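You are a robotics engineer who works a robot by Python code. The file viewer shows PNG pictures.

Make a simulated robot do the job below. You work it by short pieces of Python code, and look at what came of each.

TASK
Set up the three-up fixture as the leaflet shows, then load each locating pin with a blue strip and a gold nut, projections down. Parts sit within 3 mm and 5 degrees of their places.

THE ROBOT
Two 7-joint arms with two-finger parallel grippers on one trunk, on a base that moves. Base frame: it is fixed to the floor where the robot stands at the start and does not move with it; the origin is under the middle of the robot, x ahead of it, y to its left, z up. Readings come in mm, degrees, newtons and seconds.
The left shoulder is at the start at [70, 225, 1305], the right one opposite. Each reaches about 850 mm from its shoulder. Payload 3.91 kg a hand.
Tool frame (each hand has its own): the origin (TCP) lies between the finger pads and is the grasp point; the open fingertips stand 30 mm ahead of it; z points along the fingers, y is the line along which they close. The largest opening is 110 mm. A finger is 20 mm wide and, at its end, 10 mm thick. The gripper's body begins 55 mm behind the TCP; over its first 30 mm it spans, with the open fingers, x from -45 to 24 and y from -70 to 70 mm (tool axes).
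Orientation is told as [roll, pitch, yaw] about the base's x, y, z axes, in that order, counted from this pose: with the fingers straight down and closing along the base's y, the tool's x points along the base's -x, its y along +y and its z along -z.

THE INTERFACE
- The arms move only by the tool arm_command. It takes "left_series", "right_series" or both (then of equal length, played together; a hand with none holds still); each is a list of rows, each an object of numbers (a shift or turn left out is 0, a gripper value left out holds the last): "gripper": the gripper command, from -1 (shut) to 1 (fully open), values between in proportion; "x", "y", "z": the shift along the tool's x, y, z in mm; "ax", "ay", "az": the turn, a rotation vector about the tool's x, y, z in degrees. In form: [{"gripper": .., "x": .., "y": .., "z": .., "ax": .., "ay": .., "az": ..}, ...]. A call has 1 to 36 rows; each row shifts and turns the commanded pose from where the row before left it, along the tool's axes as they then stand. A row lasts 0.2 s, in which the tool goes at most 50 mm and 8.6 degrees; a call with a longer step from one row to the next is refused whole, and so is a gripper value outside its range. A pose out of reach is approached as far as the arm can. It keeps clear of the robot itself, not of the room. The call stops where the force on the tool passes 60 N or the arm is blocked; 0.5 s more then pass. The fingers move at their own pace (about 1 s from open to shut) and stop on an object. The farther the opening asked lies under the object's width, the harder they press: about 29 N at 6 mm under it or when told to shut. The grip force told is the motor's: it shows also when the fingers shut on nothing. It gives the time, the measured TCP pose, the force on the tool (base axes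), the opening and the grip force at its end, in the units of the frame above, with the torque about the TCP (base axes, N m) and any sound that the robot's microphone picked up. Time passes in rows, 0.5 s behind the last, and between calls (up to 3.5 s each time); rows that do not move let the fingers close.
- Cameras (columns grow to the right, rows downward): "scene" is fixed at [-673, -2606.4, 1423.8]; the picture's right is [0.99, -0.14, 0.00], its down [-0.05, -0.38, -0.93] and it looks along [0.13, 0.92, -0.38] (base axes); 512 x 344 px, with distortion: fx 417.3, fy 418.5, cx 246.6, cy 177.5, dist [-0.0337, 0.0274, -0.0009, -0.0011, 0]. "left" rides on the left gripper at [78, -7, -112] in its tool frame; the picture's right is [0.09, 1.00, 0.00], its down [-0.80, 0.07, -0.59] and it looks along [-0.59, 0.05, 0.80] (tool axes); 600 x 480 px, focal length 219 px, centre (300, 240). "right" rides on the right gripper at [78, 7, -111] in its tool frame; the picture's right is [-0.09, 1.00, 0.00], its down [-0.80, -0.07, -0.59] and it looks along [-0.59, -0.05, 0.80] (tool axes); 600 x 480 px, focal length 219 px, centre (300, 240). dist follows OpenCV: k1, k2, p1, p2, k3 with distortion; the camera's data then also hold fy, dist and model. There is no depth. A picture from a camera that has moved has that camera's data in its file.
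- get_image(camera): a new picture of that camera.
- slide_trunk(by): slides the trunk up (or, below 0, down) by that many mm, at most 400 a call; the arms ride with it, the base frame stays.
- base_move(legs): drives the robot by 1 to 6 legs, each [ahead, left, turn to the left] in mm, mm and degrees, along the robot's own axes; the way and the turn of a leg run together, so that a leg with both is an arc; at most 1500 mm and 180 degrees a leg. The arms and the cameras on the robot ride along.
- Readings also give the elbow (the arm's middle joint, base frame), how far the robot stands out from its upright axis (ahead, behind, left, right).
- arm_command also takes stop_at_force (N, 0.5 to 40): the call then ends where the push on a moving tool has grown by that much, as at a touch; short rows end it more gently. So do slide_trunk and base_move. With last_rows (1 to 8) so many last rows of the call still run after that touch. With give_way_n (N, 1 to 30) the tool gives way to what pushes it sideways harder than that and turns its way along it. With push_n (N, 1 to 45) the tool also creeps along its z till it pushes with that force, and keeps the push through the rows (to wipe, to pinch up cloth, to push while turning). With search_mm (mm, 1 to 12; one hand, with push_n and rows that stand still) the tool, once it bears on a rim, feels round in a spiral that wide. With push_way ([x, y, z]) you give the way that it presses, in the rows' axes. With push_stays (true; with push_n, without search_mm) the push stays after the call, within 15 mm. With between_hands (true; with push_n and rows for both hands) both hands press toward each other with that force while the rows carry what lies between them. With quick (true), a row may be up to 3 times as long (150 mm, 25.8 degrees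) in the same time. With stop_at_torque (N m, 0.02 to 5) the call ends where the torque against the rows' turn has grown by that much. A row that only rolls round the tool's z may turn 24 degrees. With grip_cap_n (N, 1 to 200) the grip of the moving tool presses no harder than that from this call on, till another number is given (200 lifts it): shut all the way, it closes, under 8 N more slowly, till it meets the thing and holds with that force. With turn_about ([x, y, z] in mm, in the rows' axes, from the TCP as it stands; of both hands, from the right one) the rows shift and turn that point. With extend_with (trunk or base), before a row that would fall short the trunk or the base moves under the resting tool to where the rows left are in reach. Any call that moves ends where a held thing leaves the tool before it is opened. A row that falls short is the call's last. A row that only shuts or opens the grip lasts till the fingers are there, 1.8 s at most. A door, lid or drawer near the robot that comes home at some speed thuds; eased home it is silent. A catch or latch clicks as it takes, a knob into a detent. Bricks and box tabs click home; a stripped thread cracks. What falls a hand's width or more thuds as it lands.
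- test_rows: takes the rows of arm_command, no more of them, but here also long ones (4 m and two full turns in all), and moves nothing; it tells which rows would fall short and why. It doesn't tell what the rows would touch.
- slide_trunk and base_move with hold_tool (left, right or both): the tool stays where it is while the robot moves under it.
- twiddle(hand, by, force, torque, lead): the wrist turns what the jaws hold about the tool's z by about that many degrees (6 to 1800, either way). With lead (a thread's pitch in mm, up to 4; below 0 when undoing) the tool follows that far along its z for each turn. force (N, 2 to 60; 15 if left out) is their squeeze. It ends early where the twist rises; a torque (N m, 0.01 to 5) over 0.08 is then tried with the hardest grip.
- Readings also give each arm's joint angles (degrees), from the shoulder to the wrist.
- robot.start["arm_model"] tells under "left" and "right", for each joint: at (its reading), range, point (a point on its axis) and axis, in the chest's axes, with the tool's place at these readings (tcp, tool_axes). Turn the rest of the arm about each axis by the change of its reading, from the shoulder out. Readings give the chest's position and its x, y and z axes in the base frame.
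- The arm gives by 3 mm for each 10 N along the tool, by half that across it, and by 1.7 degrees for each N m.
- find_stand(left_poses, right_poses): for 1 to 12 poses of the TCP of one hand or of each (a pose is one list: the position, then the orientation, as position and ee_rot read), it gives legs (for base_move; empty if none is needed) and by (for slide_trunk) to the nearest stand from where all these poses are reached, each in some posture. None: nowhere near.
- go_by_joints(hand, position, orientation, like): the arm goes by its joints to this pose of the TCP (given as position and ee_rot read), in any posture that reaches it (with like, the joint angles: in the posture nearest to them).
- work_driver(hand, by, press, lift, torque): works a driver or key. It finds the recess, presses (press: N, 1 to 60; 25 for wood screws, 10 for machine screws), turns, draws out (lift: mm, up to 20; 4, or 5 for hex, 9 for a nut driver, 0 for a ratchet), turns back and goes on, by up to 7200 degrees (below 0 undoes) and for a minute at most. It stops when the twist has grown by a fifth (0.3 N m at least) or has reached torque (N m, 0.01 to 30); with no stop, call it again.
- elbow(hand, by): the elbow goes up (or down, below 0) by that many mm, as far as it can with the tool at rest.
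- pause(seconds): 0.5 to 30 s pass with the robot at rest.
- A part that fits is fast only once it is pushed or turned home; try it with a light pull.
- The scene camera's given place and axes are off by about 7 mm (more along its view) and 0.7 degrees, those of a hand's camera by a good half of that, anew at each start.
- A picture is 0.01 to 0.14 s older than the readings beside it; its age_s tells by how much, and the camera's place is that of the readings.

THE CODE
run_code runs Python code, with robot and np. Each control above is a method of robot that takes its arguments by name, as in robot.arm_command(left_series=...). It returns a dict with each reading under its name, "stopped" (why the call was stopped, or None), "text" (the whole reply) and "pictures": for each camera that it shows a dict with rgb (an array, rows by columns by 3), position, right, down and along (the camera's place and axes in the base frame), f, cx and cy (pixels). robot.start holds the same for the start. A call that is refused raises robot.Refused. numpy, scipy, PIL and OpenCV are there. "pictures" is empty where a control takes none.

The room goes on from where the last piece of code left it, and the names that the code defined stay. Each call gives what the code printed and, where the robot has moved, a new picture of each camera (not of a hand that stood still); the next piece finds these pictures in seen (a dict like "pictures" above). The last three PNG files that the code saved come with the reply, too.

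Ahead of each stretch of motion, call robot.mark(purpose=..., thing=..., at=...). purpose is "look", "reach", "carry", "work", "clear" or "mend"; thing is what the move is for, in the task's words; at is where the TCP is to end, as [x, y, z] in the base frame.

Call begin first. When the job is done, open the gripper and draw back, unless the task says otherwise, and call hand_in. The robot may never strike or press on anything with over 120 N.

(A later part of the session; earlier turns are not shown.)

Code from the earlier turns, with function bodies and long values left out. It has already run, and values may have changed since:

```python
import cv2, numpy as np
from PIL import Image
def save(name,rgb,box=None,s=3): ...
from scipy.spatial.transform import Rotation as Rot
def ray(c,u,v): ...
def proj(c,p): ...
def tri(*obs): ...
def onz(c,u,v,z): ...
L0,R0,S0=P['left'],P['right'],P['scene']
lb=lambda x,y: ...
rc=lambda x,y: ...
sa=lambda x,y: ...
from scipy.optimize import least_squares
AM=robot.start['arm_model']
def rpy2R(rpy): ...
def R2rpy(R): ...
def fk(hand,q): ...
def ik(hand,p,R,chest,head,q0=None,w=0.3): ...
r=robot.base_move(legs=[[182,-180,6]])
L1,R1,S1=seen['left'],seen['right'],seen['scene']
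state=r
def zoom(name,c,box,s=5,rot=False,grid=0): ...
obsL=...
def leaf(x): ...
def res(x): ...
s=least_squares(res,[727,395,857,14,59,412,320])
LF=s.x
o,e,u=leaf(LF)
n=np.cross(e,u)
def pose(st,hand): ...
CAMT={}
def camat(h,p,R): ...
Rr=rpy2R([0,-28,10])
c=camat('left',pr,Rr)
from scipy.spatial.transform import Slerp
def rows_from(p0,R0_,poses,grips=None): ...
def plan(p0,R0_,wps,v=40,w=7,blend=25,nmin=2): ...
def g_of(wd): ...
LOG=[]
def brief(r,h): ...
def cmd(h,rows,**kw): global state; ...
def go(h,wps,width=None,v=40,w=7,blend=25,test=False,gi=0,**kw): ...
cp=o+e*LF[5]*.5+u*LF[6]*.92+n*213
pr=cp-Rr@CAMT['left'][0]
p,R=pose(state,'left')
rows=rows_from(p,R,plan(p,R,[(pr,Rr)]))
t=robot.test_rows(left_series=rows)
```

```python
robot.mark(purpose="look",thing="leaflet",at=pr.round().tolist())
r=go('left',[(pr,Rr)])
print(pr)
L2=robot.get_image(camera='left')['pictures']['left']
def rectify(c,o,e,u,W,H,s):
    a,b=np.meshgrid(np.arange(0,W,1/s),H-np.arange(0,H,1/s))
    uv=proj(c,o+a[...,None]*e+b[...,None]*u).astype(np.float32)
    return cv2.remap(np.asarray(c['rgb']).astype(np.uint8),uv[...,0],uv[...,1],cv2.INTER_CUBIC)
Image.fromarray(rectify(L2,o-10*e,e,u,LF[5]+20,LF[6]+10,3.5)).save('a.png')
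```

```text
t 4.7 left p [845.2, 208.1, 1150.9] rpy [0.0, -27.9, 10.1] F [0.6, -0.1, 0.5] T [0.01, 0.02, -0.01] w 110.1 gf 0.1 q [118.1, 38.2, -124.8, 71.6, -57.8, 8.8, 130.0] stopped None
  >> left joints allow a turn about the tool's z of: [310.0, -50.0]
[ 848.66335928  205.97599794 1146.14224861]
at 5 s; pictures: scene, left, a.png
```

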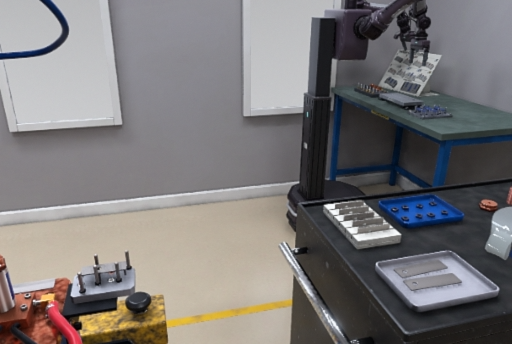

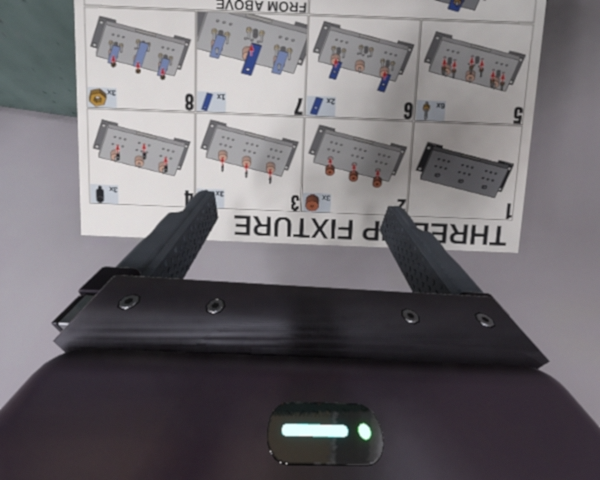

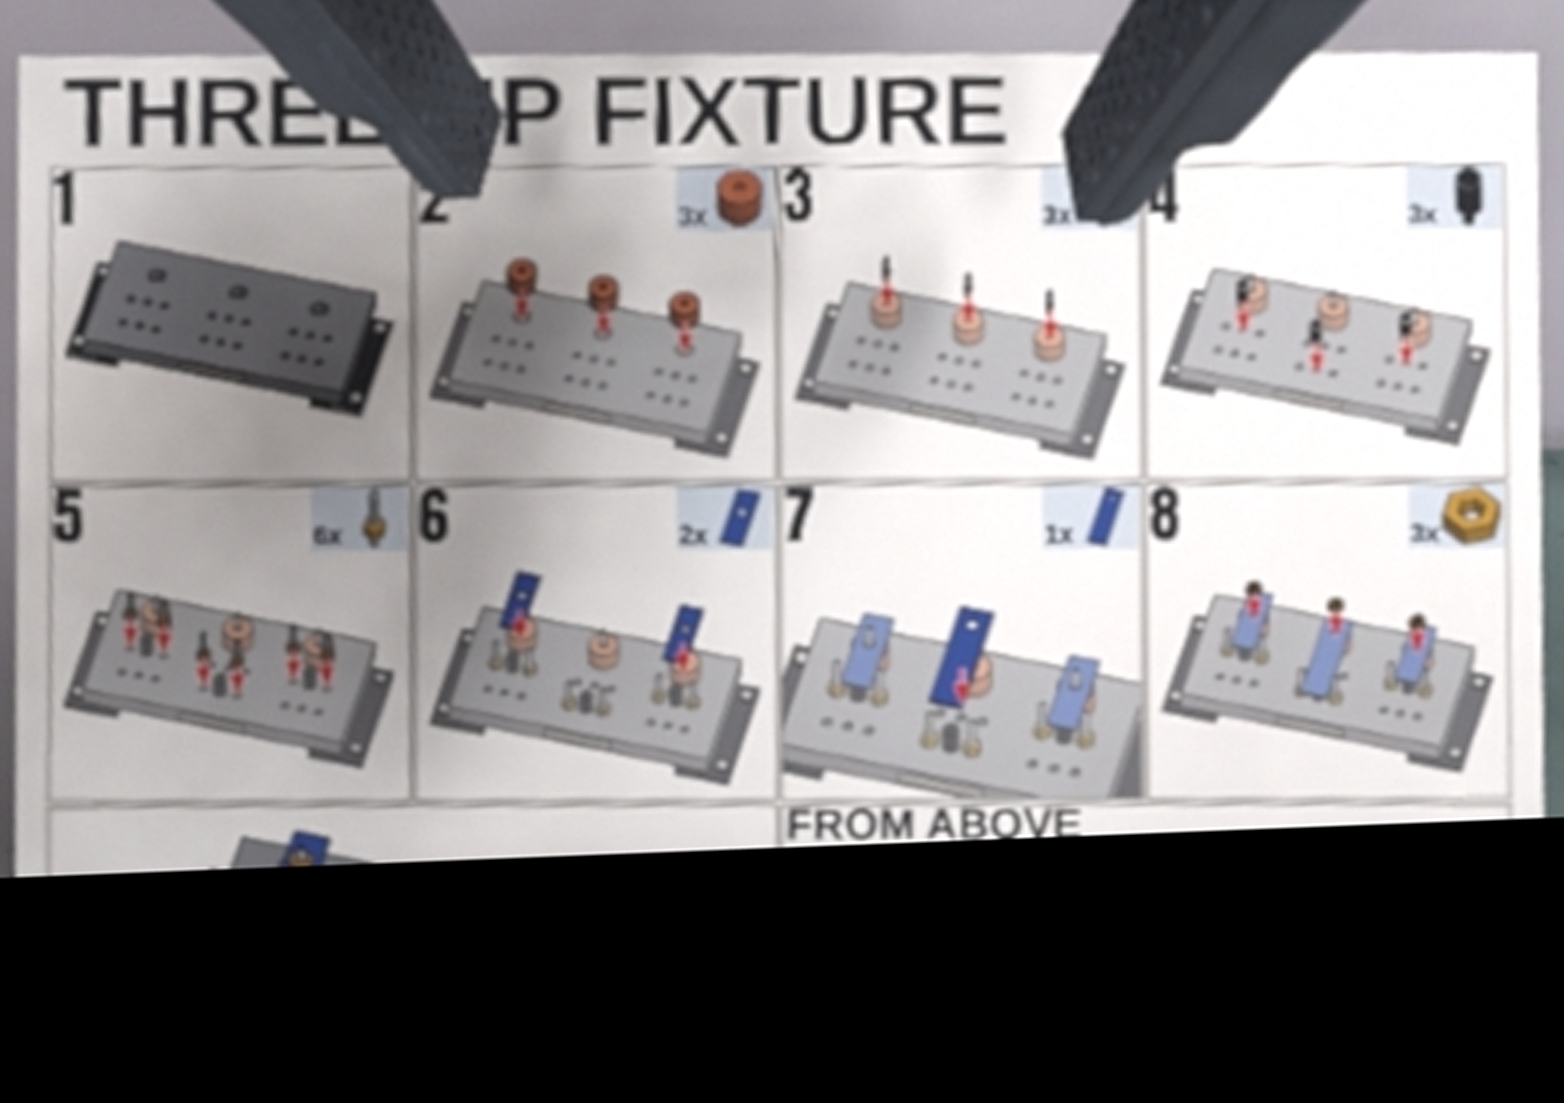

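```python
def grab(cam,n=6):
    cs=[robot.get_image(camera=cam)['pictures'][cam] for i in range(n)]
    c=dict(cs[-1]);c['rgb']=np.mean([np.asarray(k['rgb'],float) for k in cs],0)
    c['spread']=np.ptp([k['position'] for k in cs],axis=0)
    return c
L2=grab('left',8);print(L2['spread'],L2['position'],seen['left']['position'])
im=rectify(L2,o-10*e,e,u,LF[5]+20,LF[6]+10,7)
Image.fromarray(im[320:1620,1550:3050]).save('a.png')
Image.fromarray(im[320:1620,80:1580]).save('b.png')
im=rectify(L1,o-10*e,e,u,LF[5]+20,100,4)
Image.fromarray(im).save('c.png')
pp,RR=pose(state,'left');print(RR.T@(L2['position']-pp))
print(state['text'])
```

```text
[0. 0. 0.] [ 729.   180.8 1210.4] [ 729.   180.8 1210.4]
[  77.49135678   -6.49932324 -108.35510335]
clock: 4.7
left_position: [845.2, 208.1, 1150.9]
left_ee_rot: [0.0, -27.9, 10.1]
left_force: [0.6, -0.1, 0.5]
left_ft_torque: [0.01, 0.02, -0.01]
left_gripper_width: 110.1
left_grip_force: 0.1
left_joint angles: [118.1, 38.2, -124.8, 71.6, -57.8, 8.8, 130.0]
left_elbow: [440.0, 251.4, 1409.7]
right_position: [591.9, -360.0, 1139.7]
right_ee_rot: [-0.1, 0.1, 5.9]
right_force: [-0.9, 0.1, 0.1]
right_ft_torque: [0.01, -0.02, -0.03]
right_gripper_width: 110.2
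right_grip_force: 0.1
right_joint angles: [-27.4, 133.9, 38.0, 129.4, -65.1, 29.6, 160.8]
right_elbow: [416.8, -584.9, 1488.8]
left joints allow a turn about the tool's z of: [310.0, -50.0]
trunk travel left (down, up): [-800.0, 140.0]
robot x, y, heading: [188.8, -174.8, 5.6]
stands out: [719.0, 265.0, 476.0, 510.0]
chest position: [194.0, -174.2, 1304.7]
chest axes: [[0.9948, 0.1018, -0.0041], [-0.1018, 0.9948, -0.0001], [0.0041, 0.0005, 1.0]]
at 5 s; pictures: a.png, b.png, c.png
```

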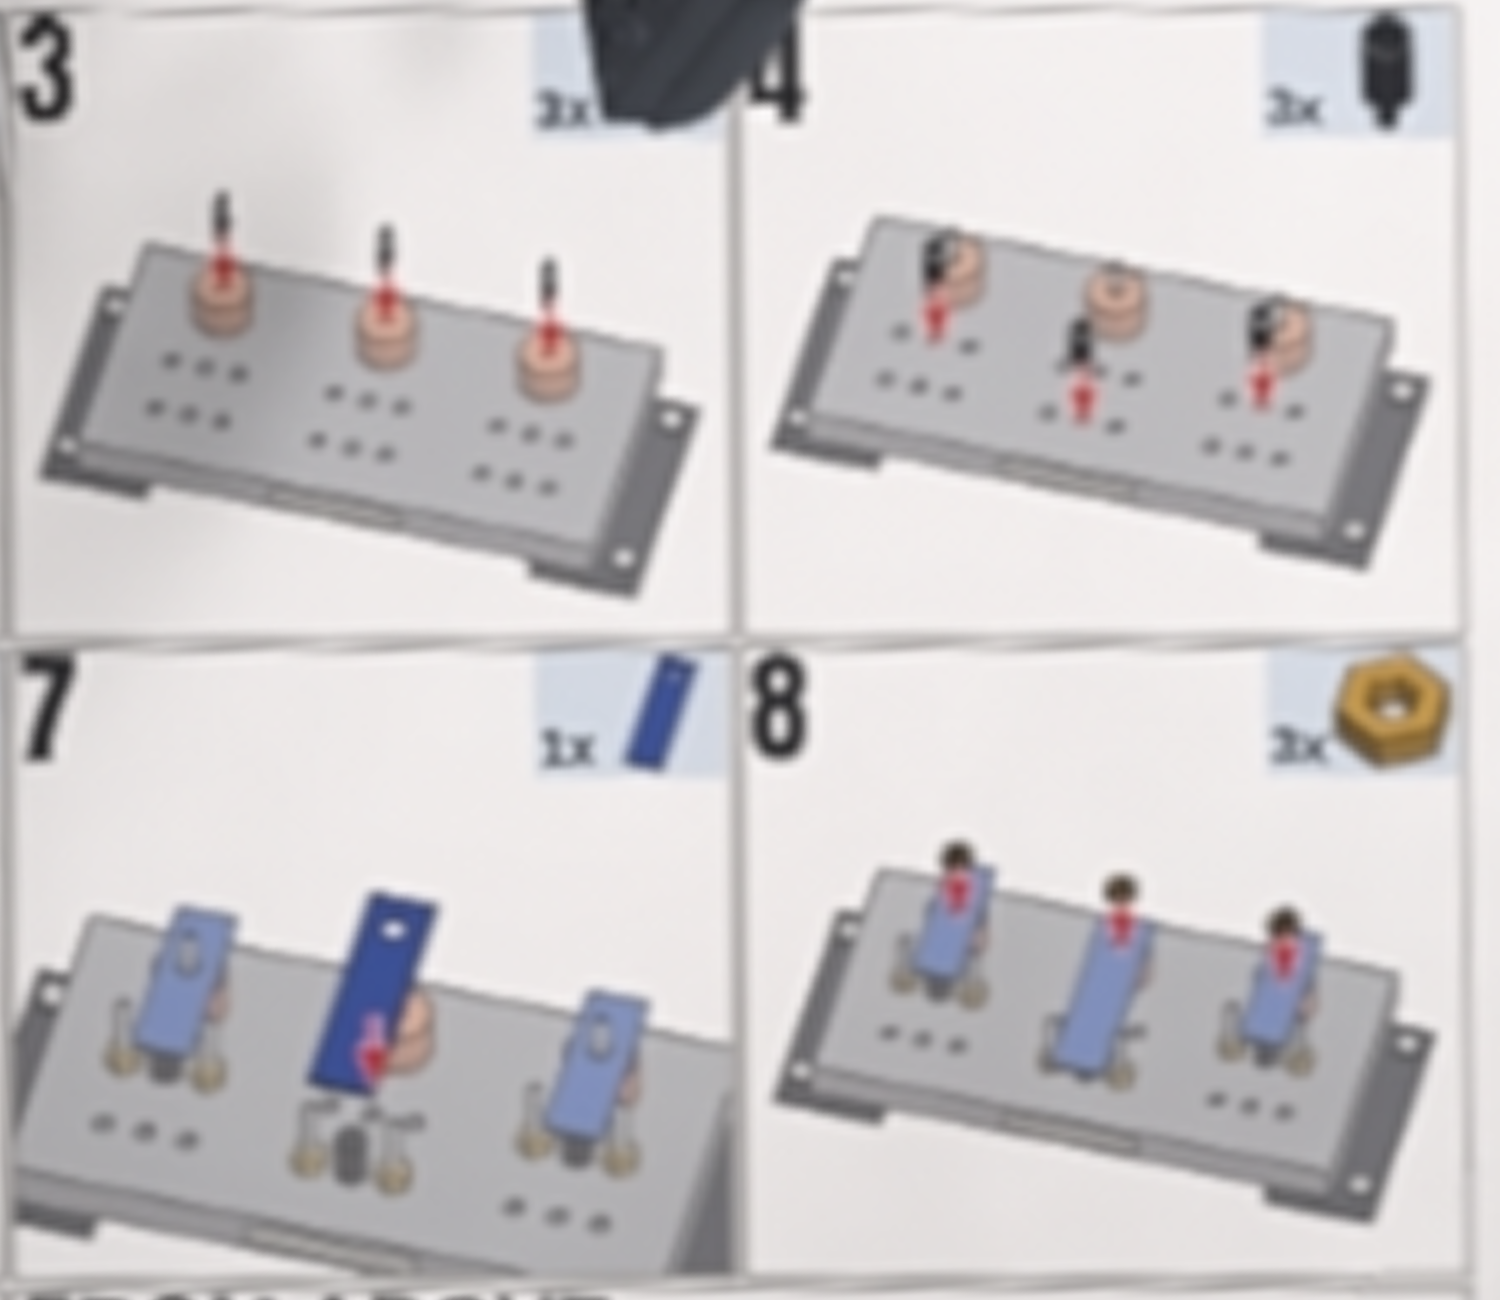

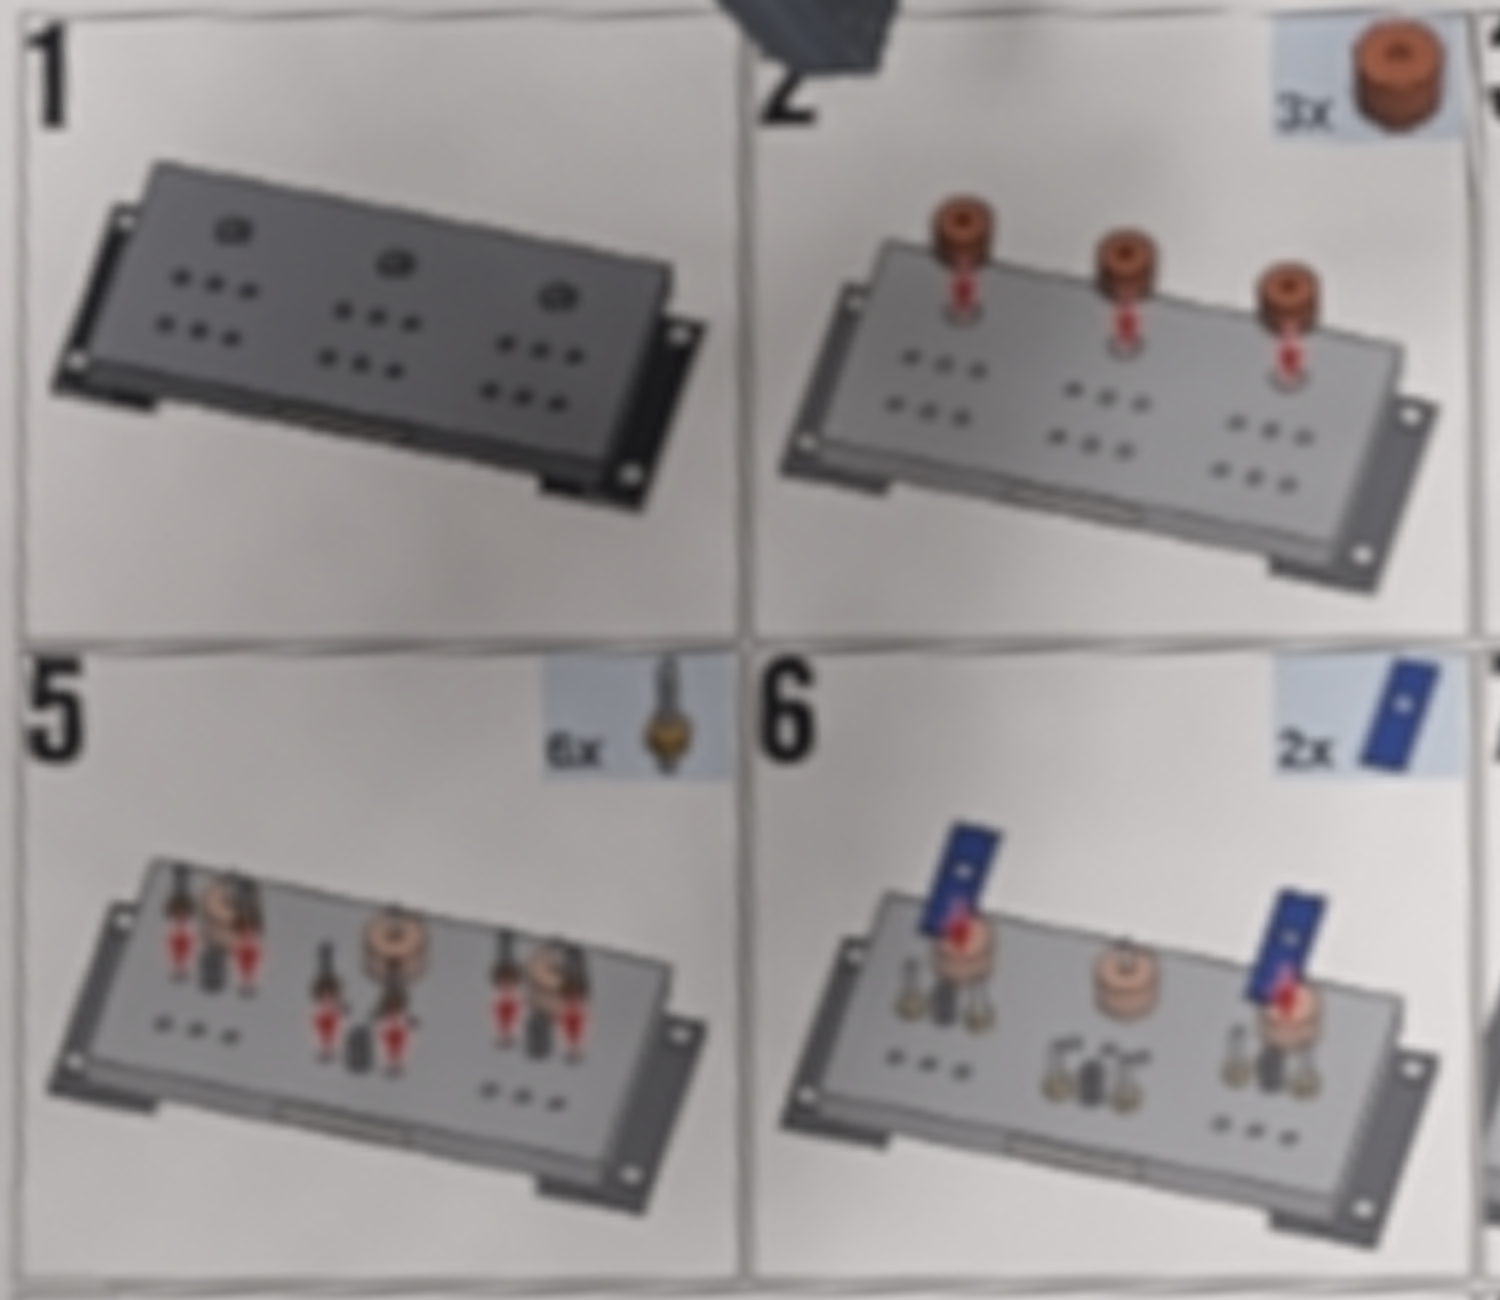

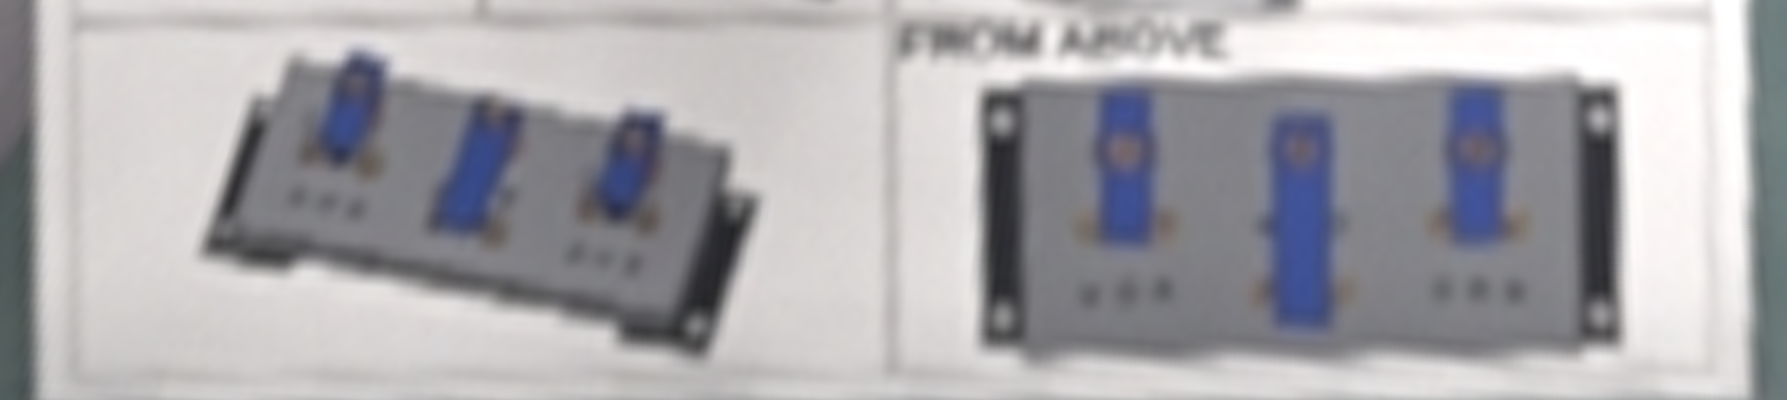

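```python
R2=grab('right',8)
for c in (R1,R2): print(c['position'],c['right'],c['down'],c['along'])
for h in('left','right'):
    for st in (robot.start,state):
        p_,R_,el=fk(h,st[h+'_joint angles']);C=np.array(st['chest axes']).T
        print(h,(C@p_+st['chest position']).round(1),st[h+'_position'],(C@el+st['chest position']).round(1),st[h+'_elbow'])
zoom('a.png',R2,(300,60,600,210),5)
zoom('b.png',R0,(420,165,595,265),9)
```

```text
[ 514.6 -362.5 1251.2] [-0.0138  0.9999 -0.0023] [0.8059 0.0124 0.592 ] [ 0.5919  0.0064 -0.806 ]
[ 513.1 -361.5 1251.7] [-0.0139  0.9999 -0.0037] [0.8051 0.0134 0.593 ] [ 0.5929  0.0052 -0.8053]
left [ 576.9  196.2 1213. ] [582.4, 195.2, 1210.8] [ 304.5  313.3 1470.7] [301.2, 315.9, 1468.4]
left [ 840.4  207.  1151.6] [845.2, 208.1, 1150.9] [ 438.9  251.2 1410.5] [440.0, 251.4, 1409.7]
right [ 376.9 -227.6 1142.5] [381.5, -226.3, 1140.3] [ 182.9 -433.8 1491.3] [184.4, -432.2, 1489.9]
right [ 586.5 -361.2 1140.6] [591.9, -360.0, 1139.7] [ 415.5 -585.7 1490.5] [416.8, -584.9, 1488.8]
at 5 s; pictures: a.png, b.png
```

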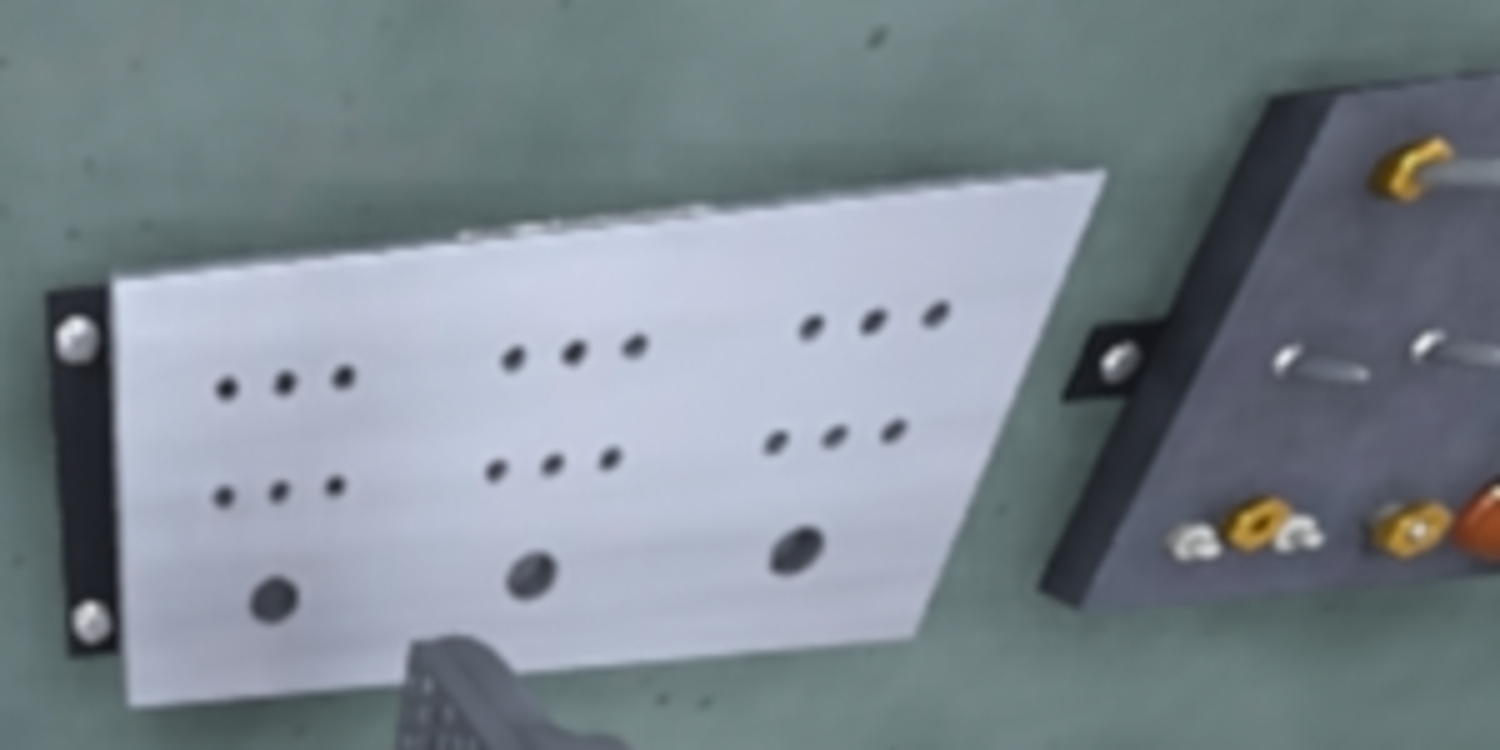

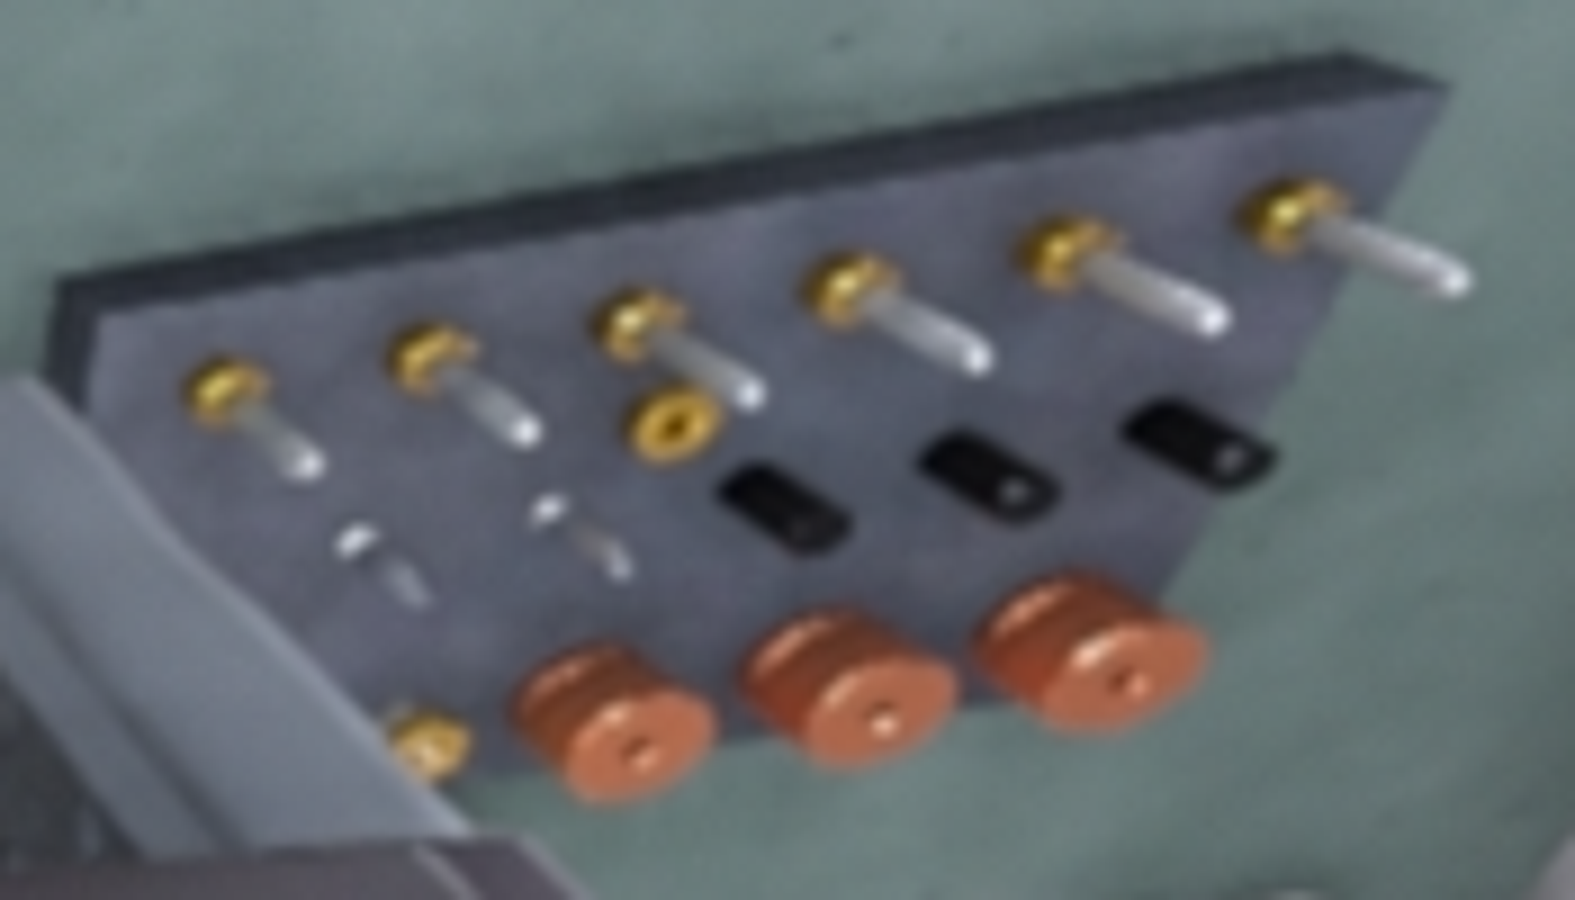

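```python
def tr(h,pts):
    p,R=pose(state,h)
    rows=rows_from(p,R,[(np.array(a[:3],float),rpy2R(a[3:] if len(a)==6 else [0,0,a[3]])) for a in pts])
    print(h,robot.test_rows(**{h+'_series':rows})['text'])
tr('left',[(618,146,990,6),(618,146,910,6),(618,146,970,6),(647,-270,970,6),(647,-270,930,6),(578,-200,930,6),(610,-295,940,6),(523,33,930,6),(501,235,930,6),(607,246,910,6),(620,60,905,6),(620,60,905,-84)])
tr('right',[(640,-500,1100,50),(620,-490,1000,96),(590,-490,915,96),(720,-470,915,96),(720,-470,990,96),(660,-300,990,140),(610,-100,990,186),(610,-100,945,186),(630,-270,945,186)])
tr('right',[(640,-500,1100,-40),(620,-490,1000,-84),(590,-490,915,-84),(720,-470,915,-84),(720,-470,990,-84),(660,-300,990,-40),(610,-100,990,6),(610,-100,945,6),(630,-270,945,6)])
for nm,(x,y) in dict(h1=(418,345),h2=(392,678),h3=(603,930),a=(250,292),b=(640,240),c=(680,395),d=(300,432)).items():
    print(nm,onz(R1,155+x/8-.5,85+y/8-.5,890).round(1))
```

```text
left left hand would fall short: row 6, 7, 8 (row 6: joint 5, 7 at its end (1 is at the shoulder); short by 8.0 mm and 0.0 degrees; another posture of the arm reaches the last pose; with extend_with the robot looks for a place from which the rows are in reach)
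right right hand would fall short: row 7, 8, 9 (row 7: joint 1, 2 at its end (1 is at the shoulder); short by 197.0 mm and 43.0 degrees; another posture of the arm reaches the last pose; with extend_with the robot looks for a place from which the rows are in reach)
right right hand would fall short: row 2, 3, 4, 5, 6, 7, 8, 9 (row 2: joint 5, 7 at its end (1 is at the shoulder); short by 101.0 mm and 44.0 degrees; another posture of the arm reaches the last pose; with extend_with the robot looks for a place from which the rows are in reach)
h1 [ 574.5 -501.3  890. ]
h2 [ 636.9 -521.5  890. ]
h3 [ 693.6 -487.8  890. ]
a [ 566.1 -530.   890. ]
b [ 556.8 -457.2  890. ]
c [ 582.3 -453.8  890. ]
d [ 589.8 -527.4  890. ]
at 5 s; pictures: scene
```

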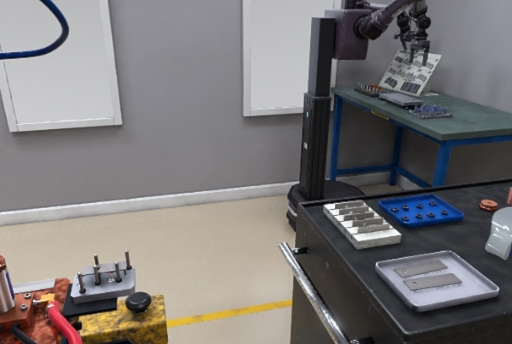

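```python
def rod(a,th):
    K=np.array([[0,-a[2],a[1]],[a[2],0,-a[0]],[-a[1],a[0],0]]);return np.eye(3)+np.sin(th)*K+(1-np.cos(th))*K@K
def sp1(a,p,q):
    p=p-a*(a@p);q=q-a*(a@q);return np.arctan2(a@np.cross(p,q),p@q)
def sp2(a,b,p,q):
    ab=a@b;d=ab*ab-1;al=(ab*(b@p)-a@q)/d;be=(ab*(a@q)-b@p)/d;cr=np.cross(a,b)
    g2=(p@p-al*al-be*be-2*al*be*ab)/(cr@cr)
    if g2<0:return[]
    out=[]
    for s in(1,-1):
        z=al*a+be*b+s*np.sqrt(g2)*cr;out.append((sp1(a,z,q),sp1(b,p,z)))
    return out
def dec3(A,R):
    out=[]
    for t1,t2 in sp2(A[0],A[1],A[2],R@A[2]):
        M=(rod(A[0],t1)@rod(A[1],t2)).T@R;v=np.cross(A[2],A[1]);out.append(np.array([t1,t2,sp1(A[2],v,M@v)]))
    return out
def allik(h,p,R,chest,head,step=6):
    m=AM[h];A=np.array(m['axis']);A/=np.linalg.norm(A,axis=1)[:,None];Pt=np.array(m['point']);at=np.array(m['at']);rg=np.array(m['range'])
    Rc=Rot.from_euler('z',head,degrees=True).as_matrix();pl=Rc.T@(np.array(p,float)-chest);Rt=Rc.T@R@np.array(m['tool_axes'])
    S,E,W=Pt[1],Pt[3],Pt[5];w=pl+Rt@(W-np.array(m['tcp']));D=np.linalg.norm(w-S)
    qs=np.linspace(rg[3,0],rg[3,1],72);ds=np.array([np.linalg.norm(E+rod(A[3],np.radians(q-at[3]))@(W-E)-S) for q in qs])
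    i0=ds.argmax()
    if D>ds.max() or D<ds.min():return[]
    q4=np.interp(-D,-ds[i0:],qs[i0:]);R4=rod(A[3],np.radians(q4-at[3]));w0=E+R4@(W-E)-S
    n=(w-S)/D;Rb=Rot.align_vectors([n],[w0/np.linalg.norm(w0)])[0].as_matrix();out=[]
    for ps in np.radians(np.arange(0,360,step)):
        Rs=rod(n,ps)@Rb;el=Rc@(S+Rs@(E-S))+chest
        for i,a in enumerate(dec3(A[:3],Rs)):
            qa=(np.degrees(a)+at[:3]+180)%360-180
            if np.any(qa<rg[:3,0]-3)or np.any(qa>rg[:3,1]+3):continue
            for j,b in enumerate(dec3(A[4:],(Rs@R4).T@Rt)):
                q=np.r_[qa,q4,(np.degrees(b)+at[4:]+180)%360-180];mg=np.min(np.minimum(q-rg[:,0],rg[:,1]-q))
                if mg>-3:out.append((mg,q,el))
    return out
def best(h,p,yaw,chest,head=5.8,filt=lambda q:True):
    s=[x for x in allik(h,p,rpy2R([0,0,yaw]) if np.isscalar(yaw) else yaw,np.array(chest,float),head) if filt(x[1])]
    return max(s,key=lambda x:x[0]) if s else None
ch=(195,-175,1305)
for p in [(618,146,910),(523,33,930),(629,-100,930),(647,-270,930),(578,-200,930),(610,-295,940)]:
    print(p)
    for yaw in (6,-84):
        for sg in(-1,1):
            b=best('left',p,yaw,ch,filt=lambda q:q[2]*sg>0)
            if b:print('  ',yaw,sg,round(b[0]),b[1].round(),b[2].round())
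print('right')
for p,ys in [((590,-490,915),(96,-84)),((720,-470,915),(96,-84)),((610,-100,945),(186,6)),((630,-270,945),(186,6))]:
    print(p)
    for yaw in ys:
        for sg in(-1,1):
            b=best('right',p,yaw,ch,filt=lambda q:q[2]*sg>0)
            if b:print('  ',yaw,sg,round(b[0]),b[1].round(),b[2].round())
```

```text
(618, 146, 910)
   6 -1 23 [  93.   45. -122.   93.  -61.    1.  138.] [ 441.  277. 1308.]
   6 1 6 [  15.    1.   22.   93.  -17. -109.   -5.] [ 334.   76. 1022.]
   -84 -1 23 [  93.   45. -122.   93.  -61.    1.   48.] [ 441.  277. 1308.]
   -84 1 6 [  15.    1.   22.   93.  -17. -109.  -95.] [ 334.   76. 1022.]
(523, 33, 930)
   6 -1 10 [  83.   46. -106.  119.  -74.  -14.  162.] [ 435.  279. 1273.]
   6 1 -1 [  -4.  -12.   12.  119.  -27. -116.   12.] [ 243.   -3. 1011.]
   -84 -1 22 [  98.   36. -125.  119.  -60.   -8.   79.] [ 470.  243. 1332.]
   -84 1 -1 [  -4.  -12.   12.  119.  -27. -116.  -78.] [ 242.   -3. 1011.]
(629, -100, 930)
   6 -1 7 [  82.   15. -101.   88.  -77.   -7.  163.] [ 520.  145. 1262.]
   6 1 -2 [  15.  -24.    2.   88.  -62. -117.   64.] [ 338.  -57. 1046.]
   -84 -1 24 [  96.    6. -121.   88.  -60.    7.   83.] [ 533.   99. 1328.]
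   -84 1 -2 [  15.  -24.    2.   88.  -62. -117.  -26.] [ 338.  -57. 1046.]
(647, -270, 930)
   6 -1 5 [  79.  -18. -100.   52.  -79.   -4.  161.] [ 520.  -28. 1251.]
   -84 -1 5 [  79.  -18. -100.   52.  -79.   -4.   71.] [ 520.  -28. 1251.]
(578, -200, 930)
   6 -1 5 [ 103.  -18. -129.   87.  -48.   15. -164.] [ 522.  -21. 1359.]
   -84 -1 17 [  91.   -6. -114.   87.  -66.    3.   93.] [ 537.   36. 1305.]
(610, -295, 940)
   6 -1 3 [  80.  -20. -100.   59.  -80.   -4.  169.] [ 519.  -35. 1257.]
   -84 -1 3 [  80.  -20. -100.   59.  -80.   -4.   79.] [ 519.  -35. 1257.]
right
(590, -490, 915)
   96 -1 19 [  92.   76. -119.  113.  -65.   -9.   35.] [ 401. -668. 1300.]
   96 1 7 [-59. 138.  13. 113. -32.   4.  56.] [ 502. -569. 1407.]
   -84 -1 19 [  92.   76. -119.  113.  -65.   -9. -145.] [ 401. -668. 1300.]
   -84 1 7 [ -59.  138.   13.  113.  -32.    4. -124.] [ 502. -569. 1407.]
(720, -470, 915)
   96 -1 23 [  95.   51. -123.   85.  -61.    6.   33.] [ 504. -594. 1313.]
   96 1 9 [  20.    8.   24.   85.   -4. -106. -112.] [ 406. -430. 1034.]
   -84 -1 23 [  95.   51. -123.   85.  -61.    6. -147.] [ 504. -594. 1313.]
   -84 1 9 [  20.    8.   24.   85.   -4. -106.   68.] [ 406. -430. 1034.]
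(610, -100, 945)
   186 -1 22 [ 100.   -1. -121.   90.  -58.   11.    0.] [ 575. -340. 1351.]
   6 -1 7 [ 112.  -14. -136.   90.  -38.   21. -165.] [ 544. -277. 1399.]
(630, -270, 945)
   186 -1 22 [ 102.   30. -125.  107.  -60.    3.  -16.] [ 559. -499. 1353.]
   186 1 -1 [   8.   -8.    2.  107.  -20. -116. -163.] [ 338. -344. 1014.]
   6 -1 13 [  93.   36. -113.  107.  -69.   -3.  159.] [ 550. -528. 1314.]
   6 1 -1 [   8.   -8.    2.  107.  -20. -116.   17.] [ 338. -344. 1014.]
at 5 s; pictures: none, as the robot has not moved
```

```python
tr('left',[(618,146,990,-84),(618,146,910,-84),(618,146,970,-84),(647,-270,970,-84),(647,-270,930,-84),(578,-200,930,-84),(610,-295,940,-84),(610,-295,1000,-84),(523,33,930,-84),(501,235,930,-84),(607,246,910,-84),(620,60,905,-84),(647,-270,1000,-84)])
Ls=[(501,235,930),(607,246,910),(523,33,930),(647,-270,930),(610,-295,945),(647,-270,990)]
Rs_=[((590,-490,915),96),((720,-470,915),96),((610,-100,945),186),((580,-190,945),186)]
for ch,hd in [((195,-175,1305),5.8),((195,-175,1220),5.8),((195,-175,1380),5.8),((200,-225,1305),5.8),((240,-215,1305),5.8),((195,-175,1305),-3)]:
    a=[best('left',p,-84,ch,hd,lambda q:q[2]<0) for p in Ls];b=[best('right',p,y,ch,hd,lambda q:q[2]<0) for p,y in Rs_]
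    print(ch,hd,[round(x[0]) if x else None for x in a],[round(x[0]) if x else None for x in b])
```

```text
left left hand would fall short: row 7, 8, 9, 13 (row 7: the arm would meet the other arm; short by 51.0 mm and 0.0 degrees; the last pose is in reach with the trunk moved by -50.0 mm; with extend_with the robot looks for a place from which the rows are in reach)
(195, -175, 1305) 5.8 [18, 23, 22, 5, 4, 5] [19, 23, 22, 23]
(195, -175, 1220) 5.8 [0, 14, 16, 6, 4, 6] [7, 14, 24, 24]
(195, -175, 1380) 5.8 [29, 28, 25, 2, 3, 4] [28, 27, 23, 25]
(200, -225, 1305) 5.8 [18, 22, 21, 12, 11, 13] [19, 23, 16, 25]
(240, -215, 1305) 5.8 [14, 22, 16, 13, 10, 13] [17, 22, 17, 25]
(195, -175, 1305) -3 [26, 19, 18, 13, 11, 14] [20, 23, 16, 25]
at 5 s; pictures: scene
```

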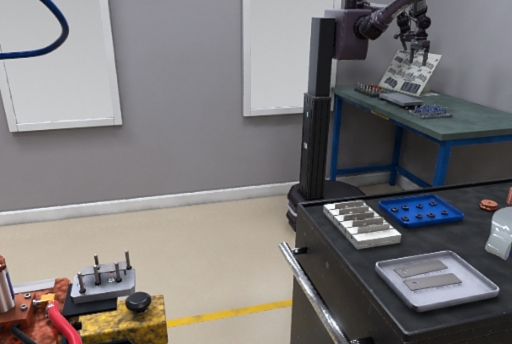

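```python
robot.mark(purpose="reach",thing="three-up fixture",at=[851,153,1151])
state=robot.base_move(legs=[[0,-55,0]]);brief(state,'left');print(state['robot x, y, heading'],state['chest position'])
L3=grab('left',6);R3=grab('right',6)
ch=np.array(state['chest position']);hd=state['robot x, y, heading'][2]
b=best('right',(620,-520,1050),96,ch,hd,lambda q:q[2]<0);print(b)
q0=np.array(state['right_joint angles']);C=np.array(state['chest axes']).T
for t in np.linspace(0,1,9):
    p_,R_,el=fk('right',q0+(b[1]-q0)*t);print((C@p_+ch).round(),R2rpy(C@R_).round(),(C@el+ch).round())
Image.fromarray(rectify(L3,o-10*e,e,u,LF[5]+20,LF[6]+10,3.5)).save('a.png')
```

```text
t 6.2 left p [852.0, 150.6, 1150.9] rpy [0.2, -27.9, 10.0] F [-0.1, -0.7, 0.5] T [0.02, 0.0, 0.02] w 110.1 gf 0.1 q [118.1, 38.2, -124.8, 71.6, -57.9, 8.8, 130.0] stopped None
[195.8, -227.0, 5.8] [201.2, -231.4, 1307.1]
(np.float64(5.7498465752075845), array([ 135.40108492,   71.89861678, -141.25015342,  120.84114218,
        -77.34903435,    7.44204072,   43.55134676]), array([ 400.79637189, -719.34942998, 1372.10029447]))
[ 594. -418. 1142.] [ 0. -0.  6.] [ 423. -643. 1492.]
[ 610. -508. 1160.] [ 0. -6.  3.] [ 354. -682. 1484.]
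[ 602. -564. 1152.] [ 4. -9.  3.] [ 302. -713. 1448.]
[ 592. -578. 1124.] [ 10. -11.   9.] [ 278. -735. 1396.]
[ 590. -557. 1090.] [ 14. -14.  21.] [ 284. -746. 1347.]
[ 593. -520. 1064.] [ 14. -17.  38.] [ 313. -748. 1314.]
[ 596. -491. 1047.] [  9. -18.  59.] [ 352. -742. 1307.]
[ 601. -491. 1040.] [  3. -12.  79.] [ 386. -732. 1328.]
[ 609. -531. 1046.] [ 0. -0. 96.] [ 401. -719. 1370.]
at 6 s; pictures: scene, right, left, a.png
```

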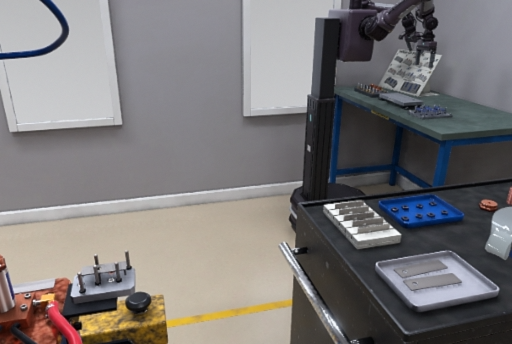

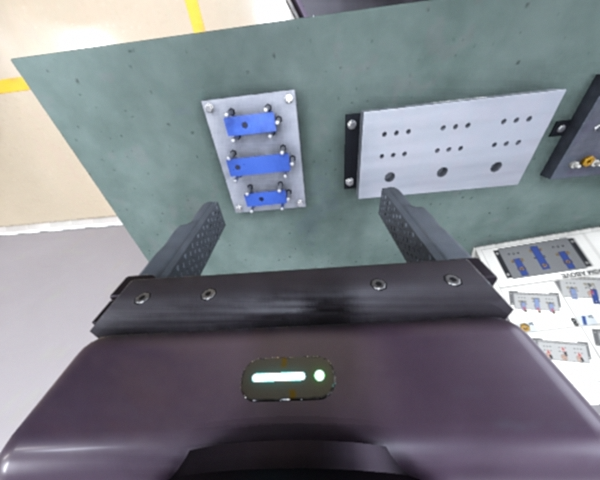

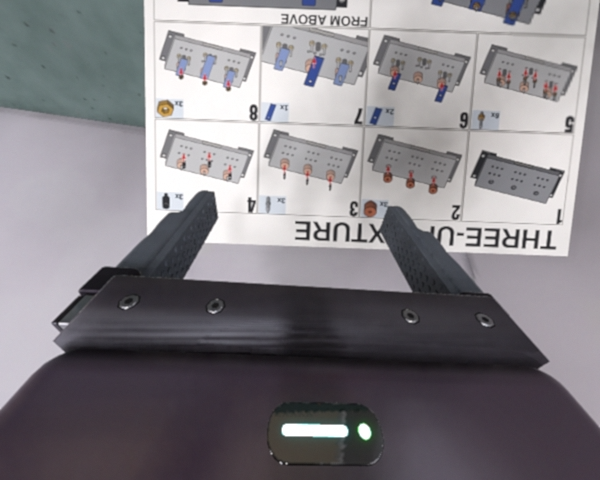

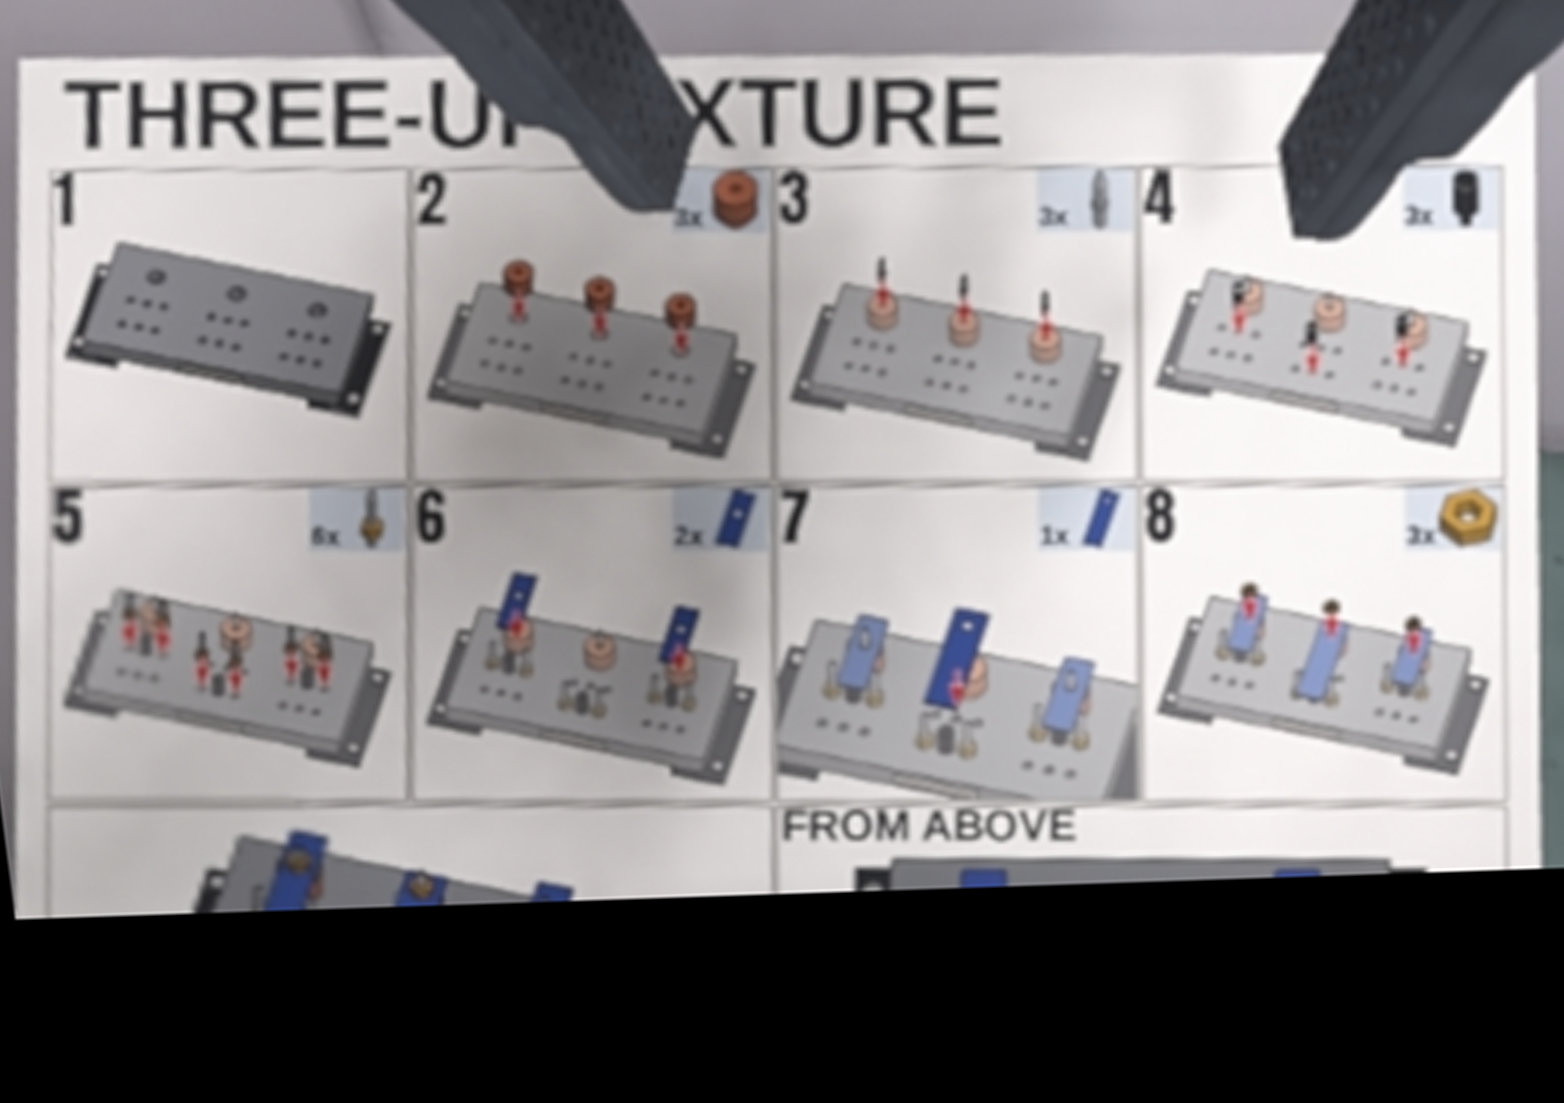

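```python
YAW=5.9
RL=rpy2R([0,0,YAW-90])
robot.mark(purpose="reach",thing="blue strip",at=[615,-520,1010])
b=best('right',(615,-520,1010),YAW+90,ch,hd,lambda q:q[2]<0);print(b)
state=robot.go_by_joints(hand='right',position=[615,-520,1010],orientation=[0,0,YAW+90],like=[float(x) for x in b[1]]);brief(state,'right')
robot.mark(purpose="reach",thing="copper electrode",at=[618,146,975])
r=go('left',[((618,146,975),RL)],width=48,gi=2,w=8)
VIEWS=[]
def snap(h,tag,n=6):
    c=grab(h,n);p,R=pose(state,h);c.update(hand=h,tag=tag,tp=p,tR=R,w=state[h+'_gripper_width']);VIEWS.append(c);return c
L4=snap('left','hoverE1');R4=snap('right','waitR')
zoom('a.png',L4,(130,0,470,290),4)
zoom('b.png',R4,(130,20,530,290),4)
```

```text
(np.float64(10.322287861534903), array([ 123.6691087 ,   72.50396079, -135.99794437,  119.6292434 ,
        -73.67771214,    1.92769016,   43.34035091]), array([ 410.05765851, -719.10290378, 1353.62086517]))
t 12.3 right p [613.9, -519.6, 1009.0] rpy [0.2, -0.2, 95.9] F [-0.5, -0.5, 0.4] T [0.02, 0.0, -0.03] w 110.2 gf 0.0 q [118.9, 72.9, -129.2, 119.3, -76.0, 1.7, 43.8] stopped None
t 16.1 left p [617.4, 146.1, 974.9] rpy [0.1, -0.3, -83.9] F [-0.1, -0.3, -0.2] T [0.01, 0.01, -0.01] w 47.9 gf 0.0 q [108.3, 59.9, -126.4, 102.5, -67.6, 4.4, 40.7] stopped None
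  >> left joints allow a turn about the tool's z of: [210.0, -130.0]
at 16 s; pictures: scene, right, left, a.png, b.png
```

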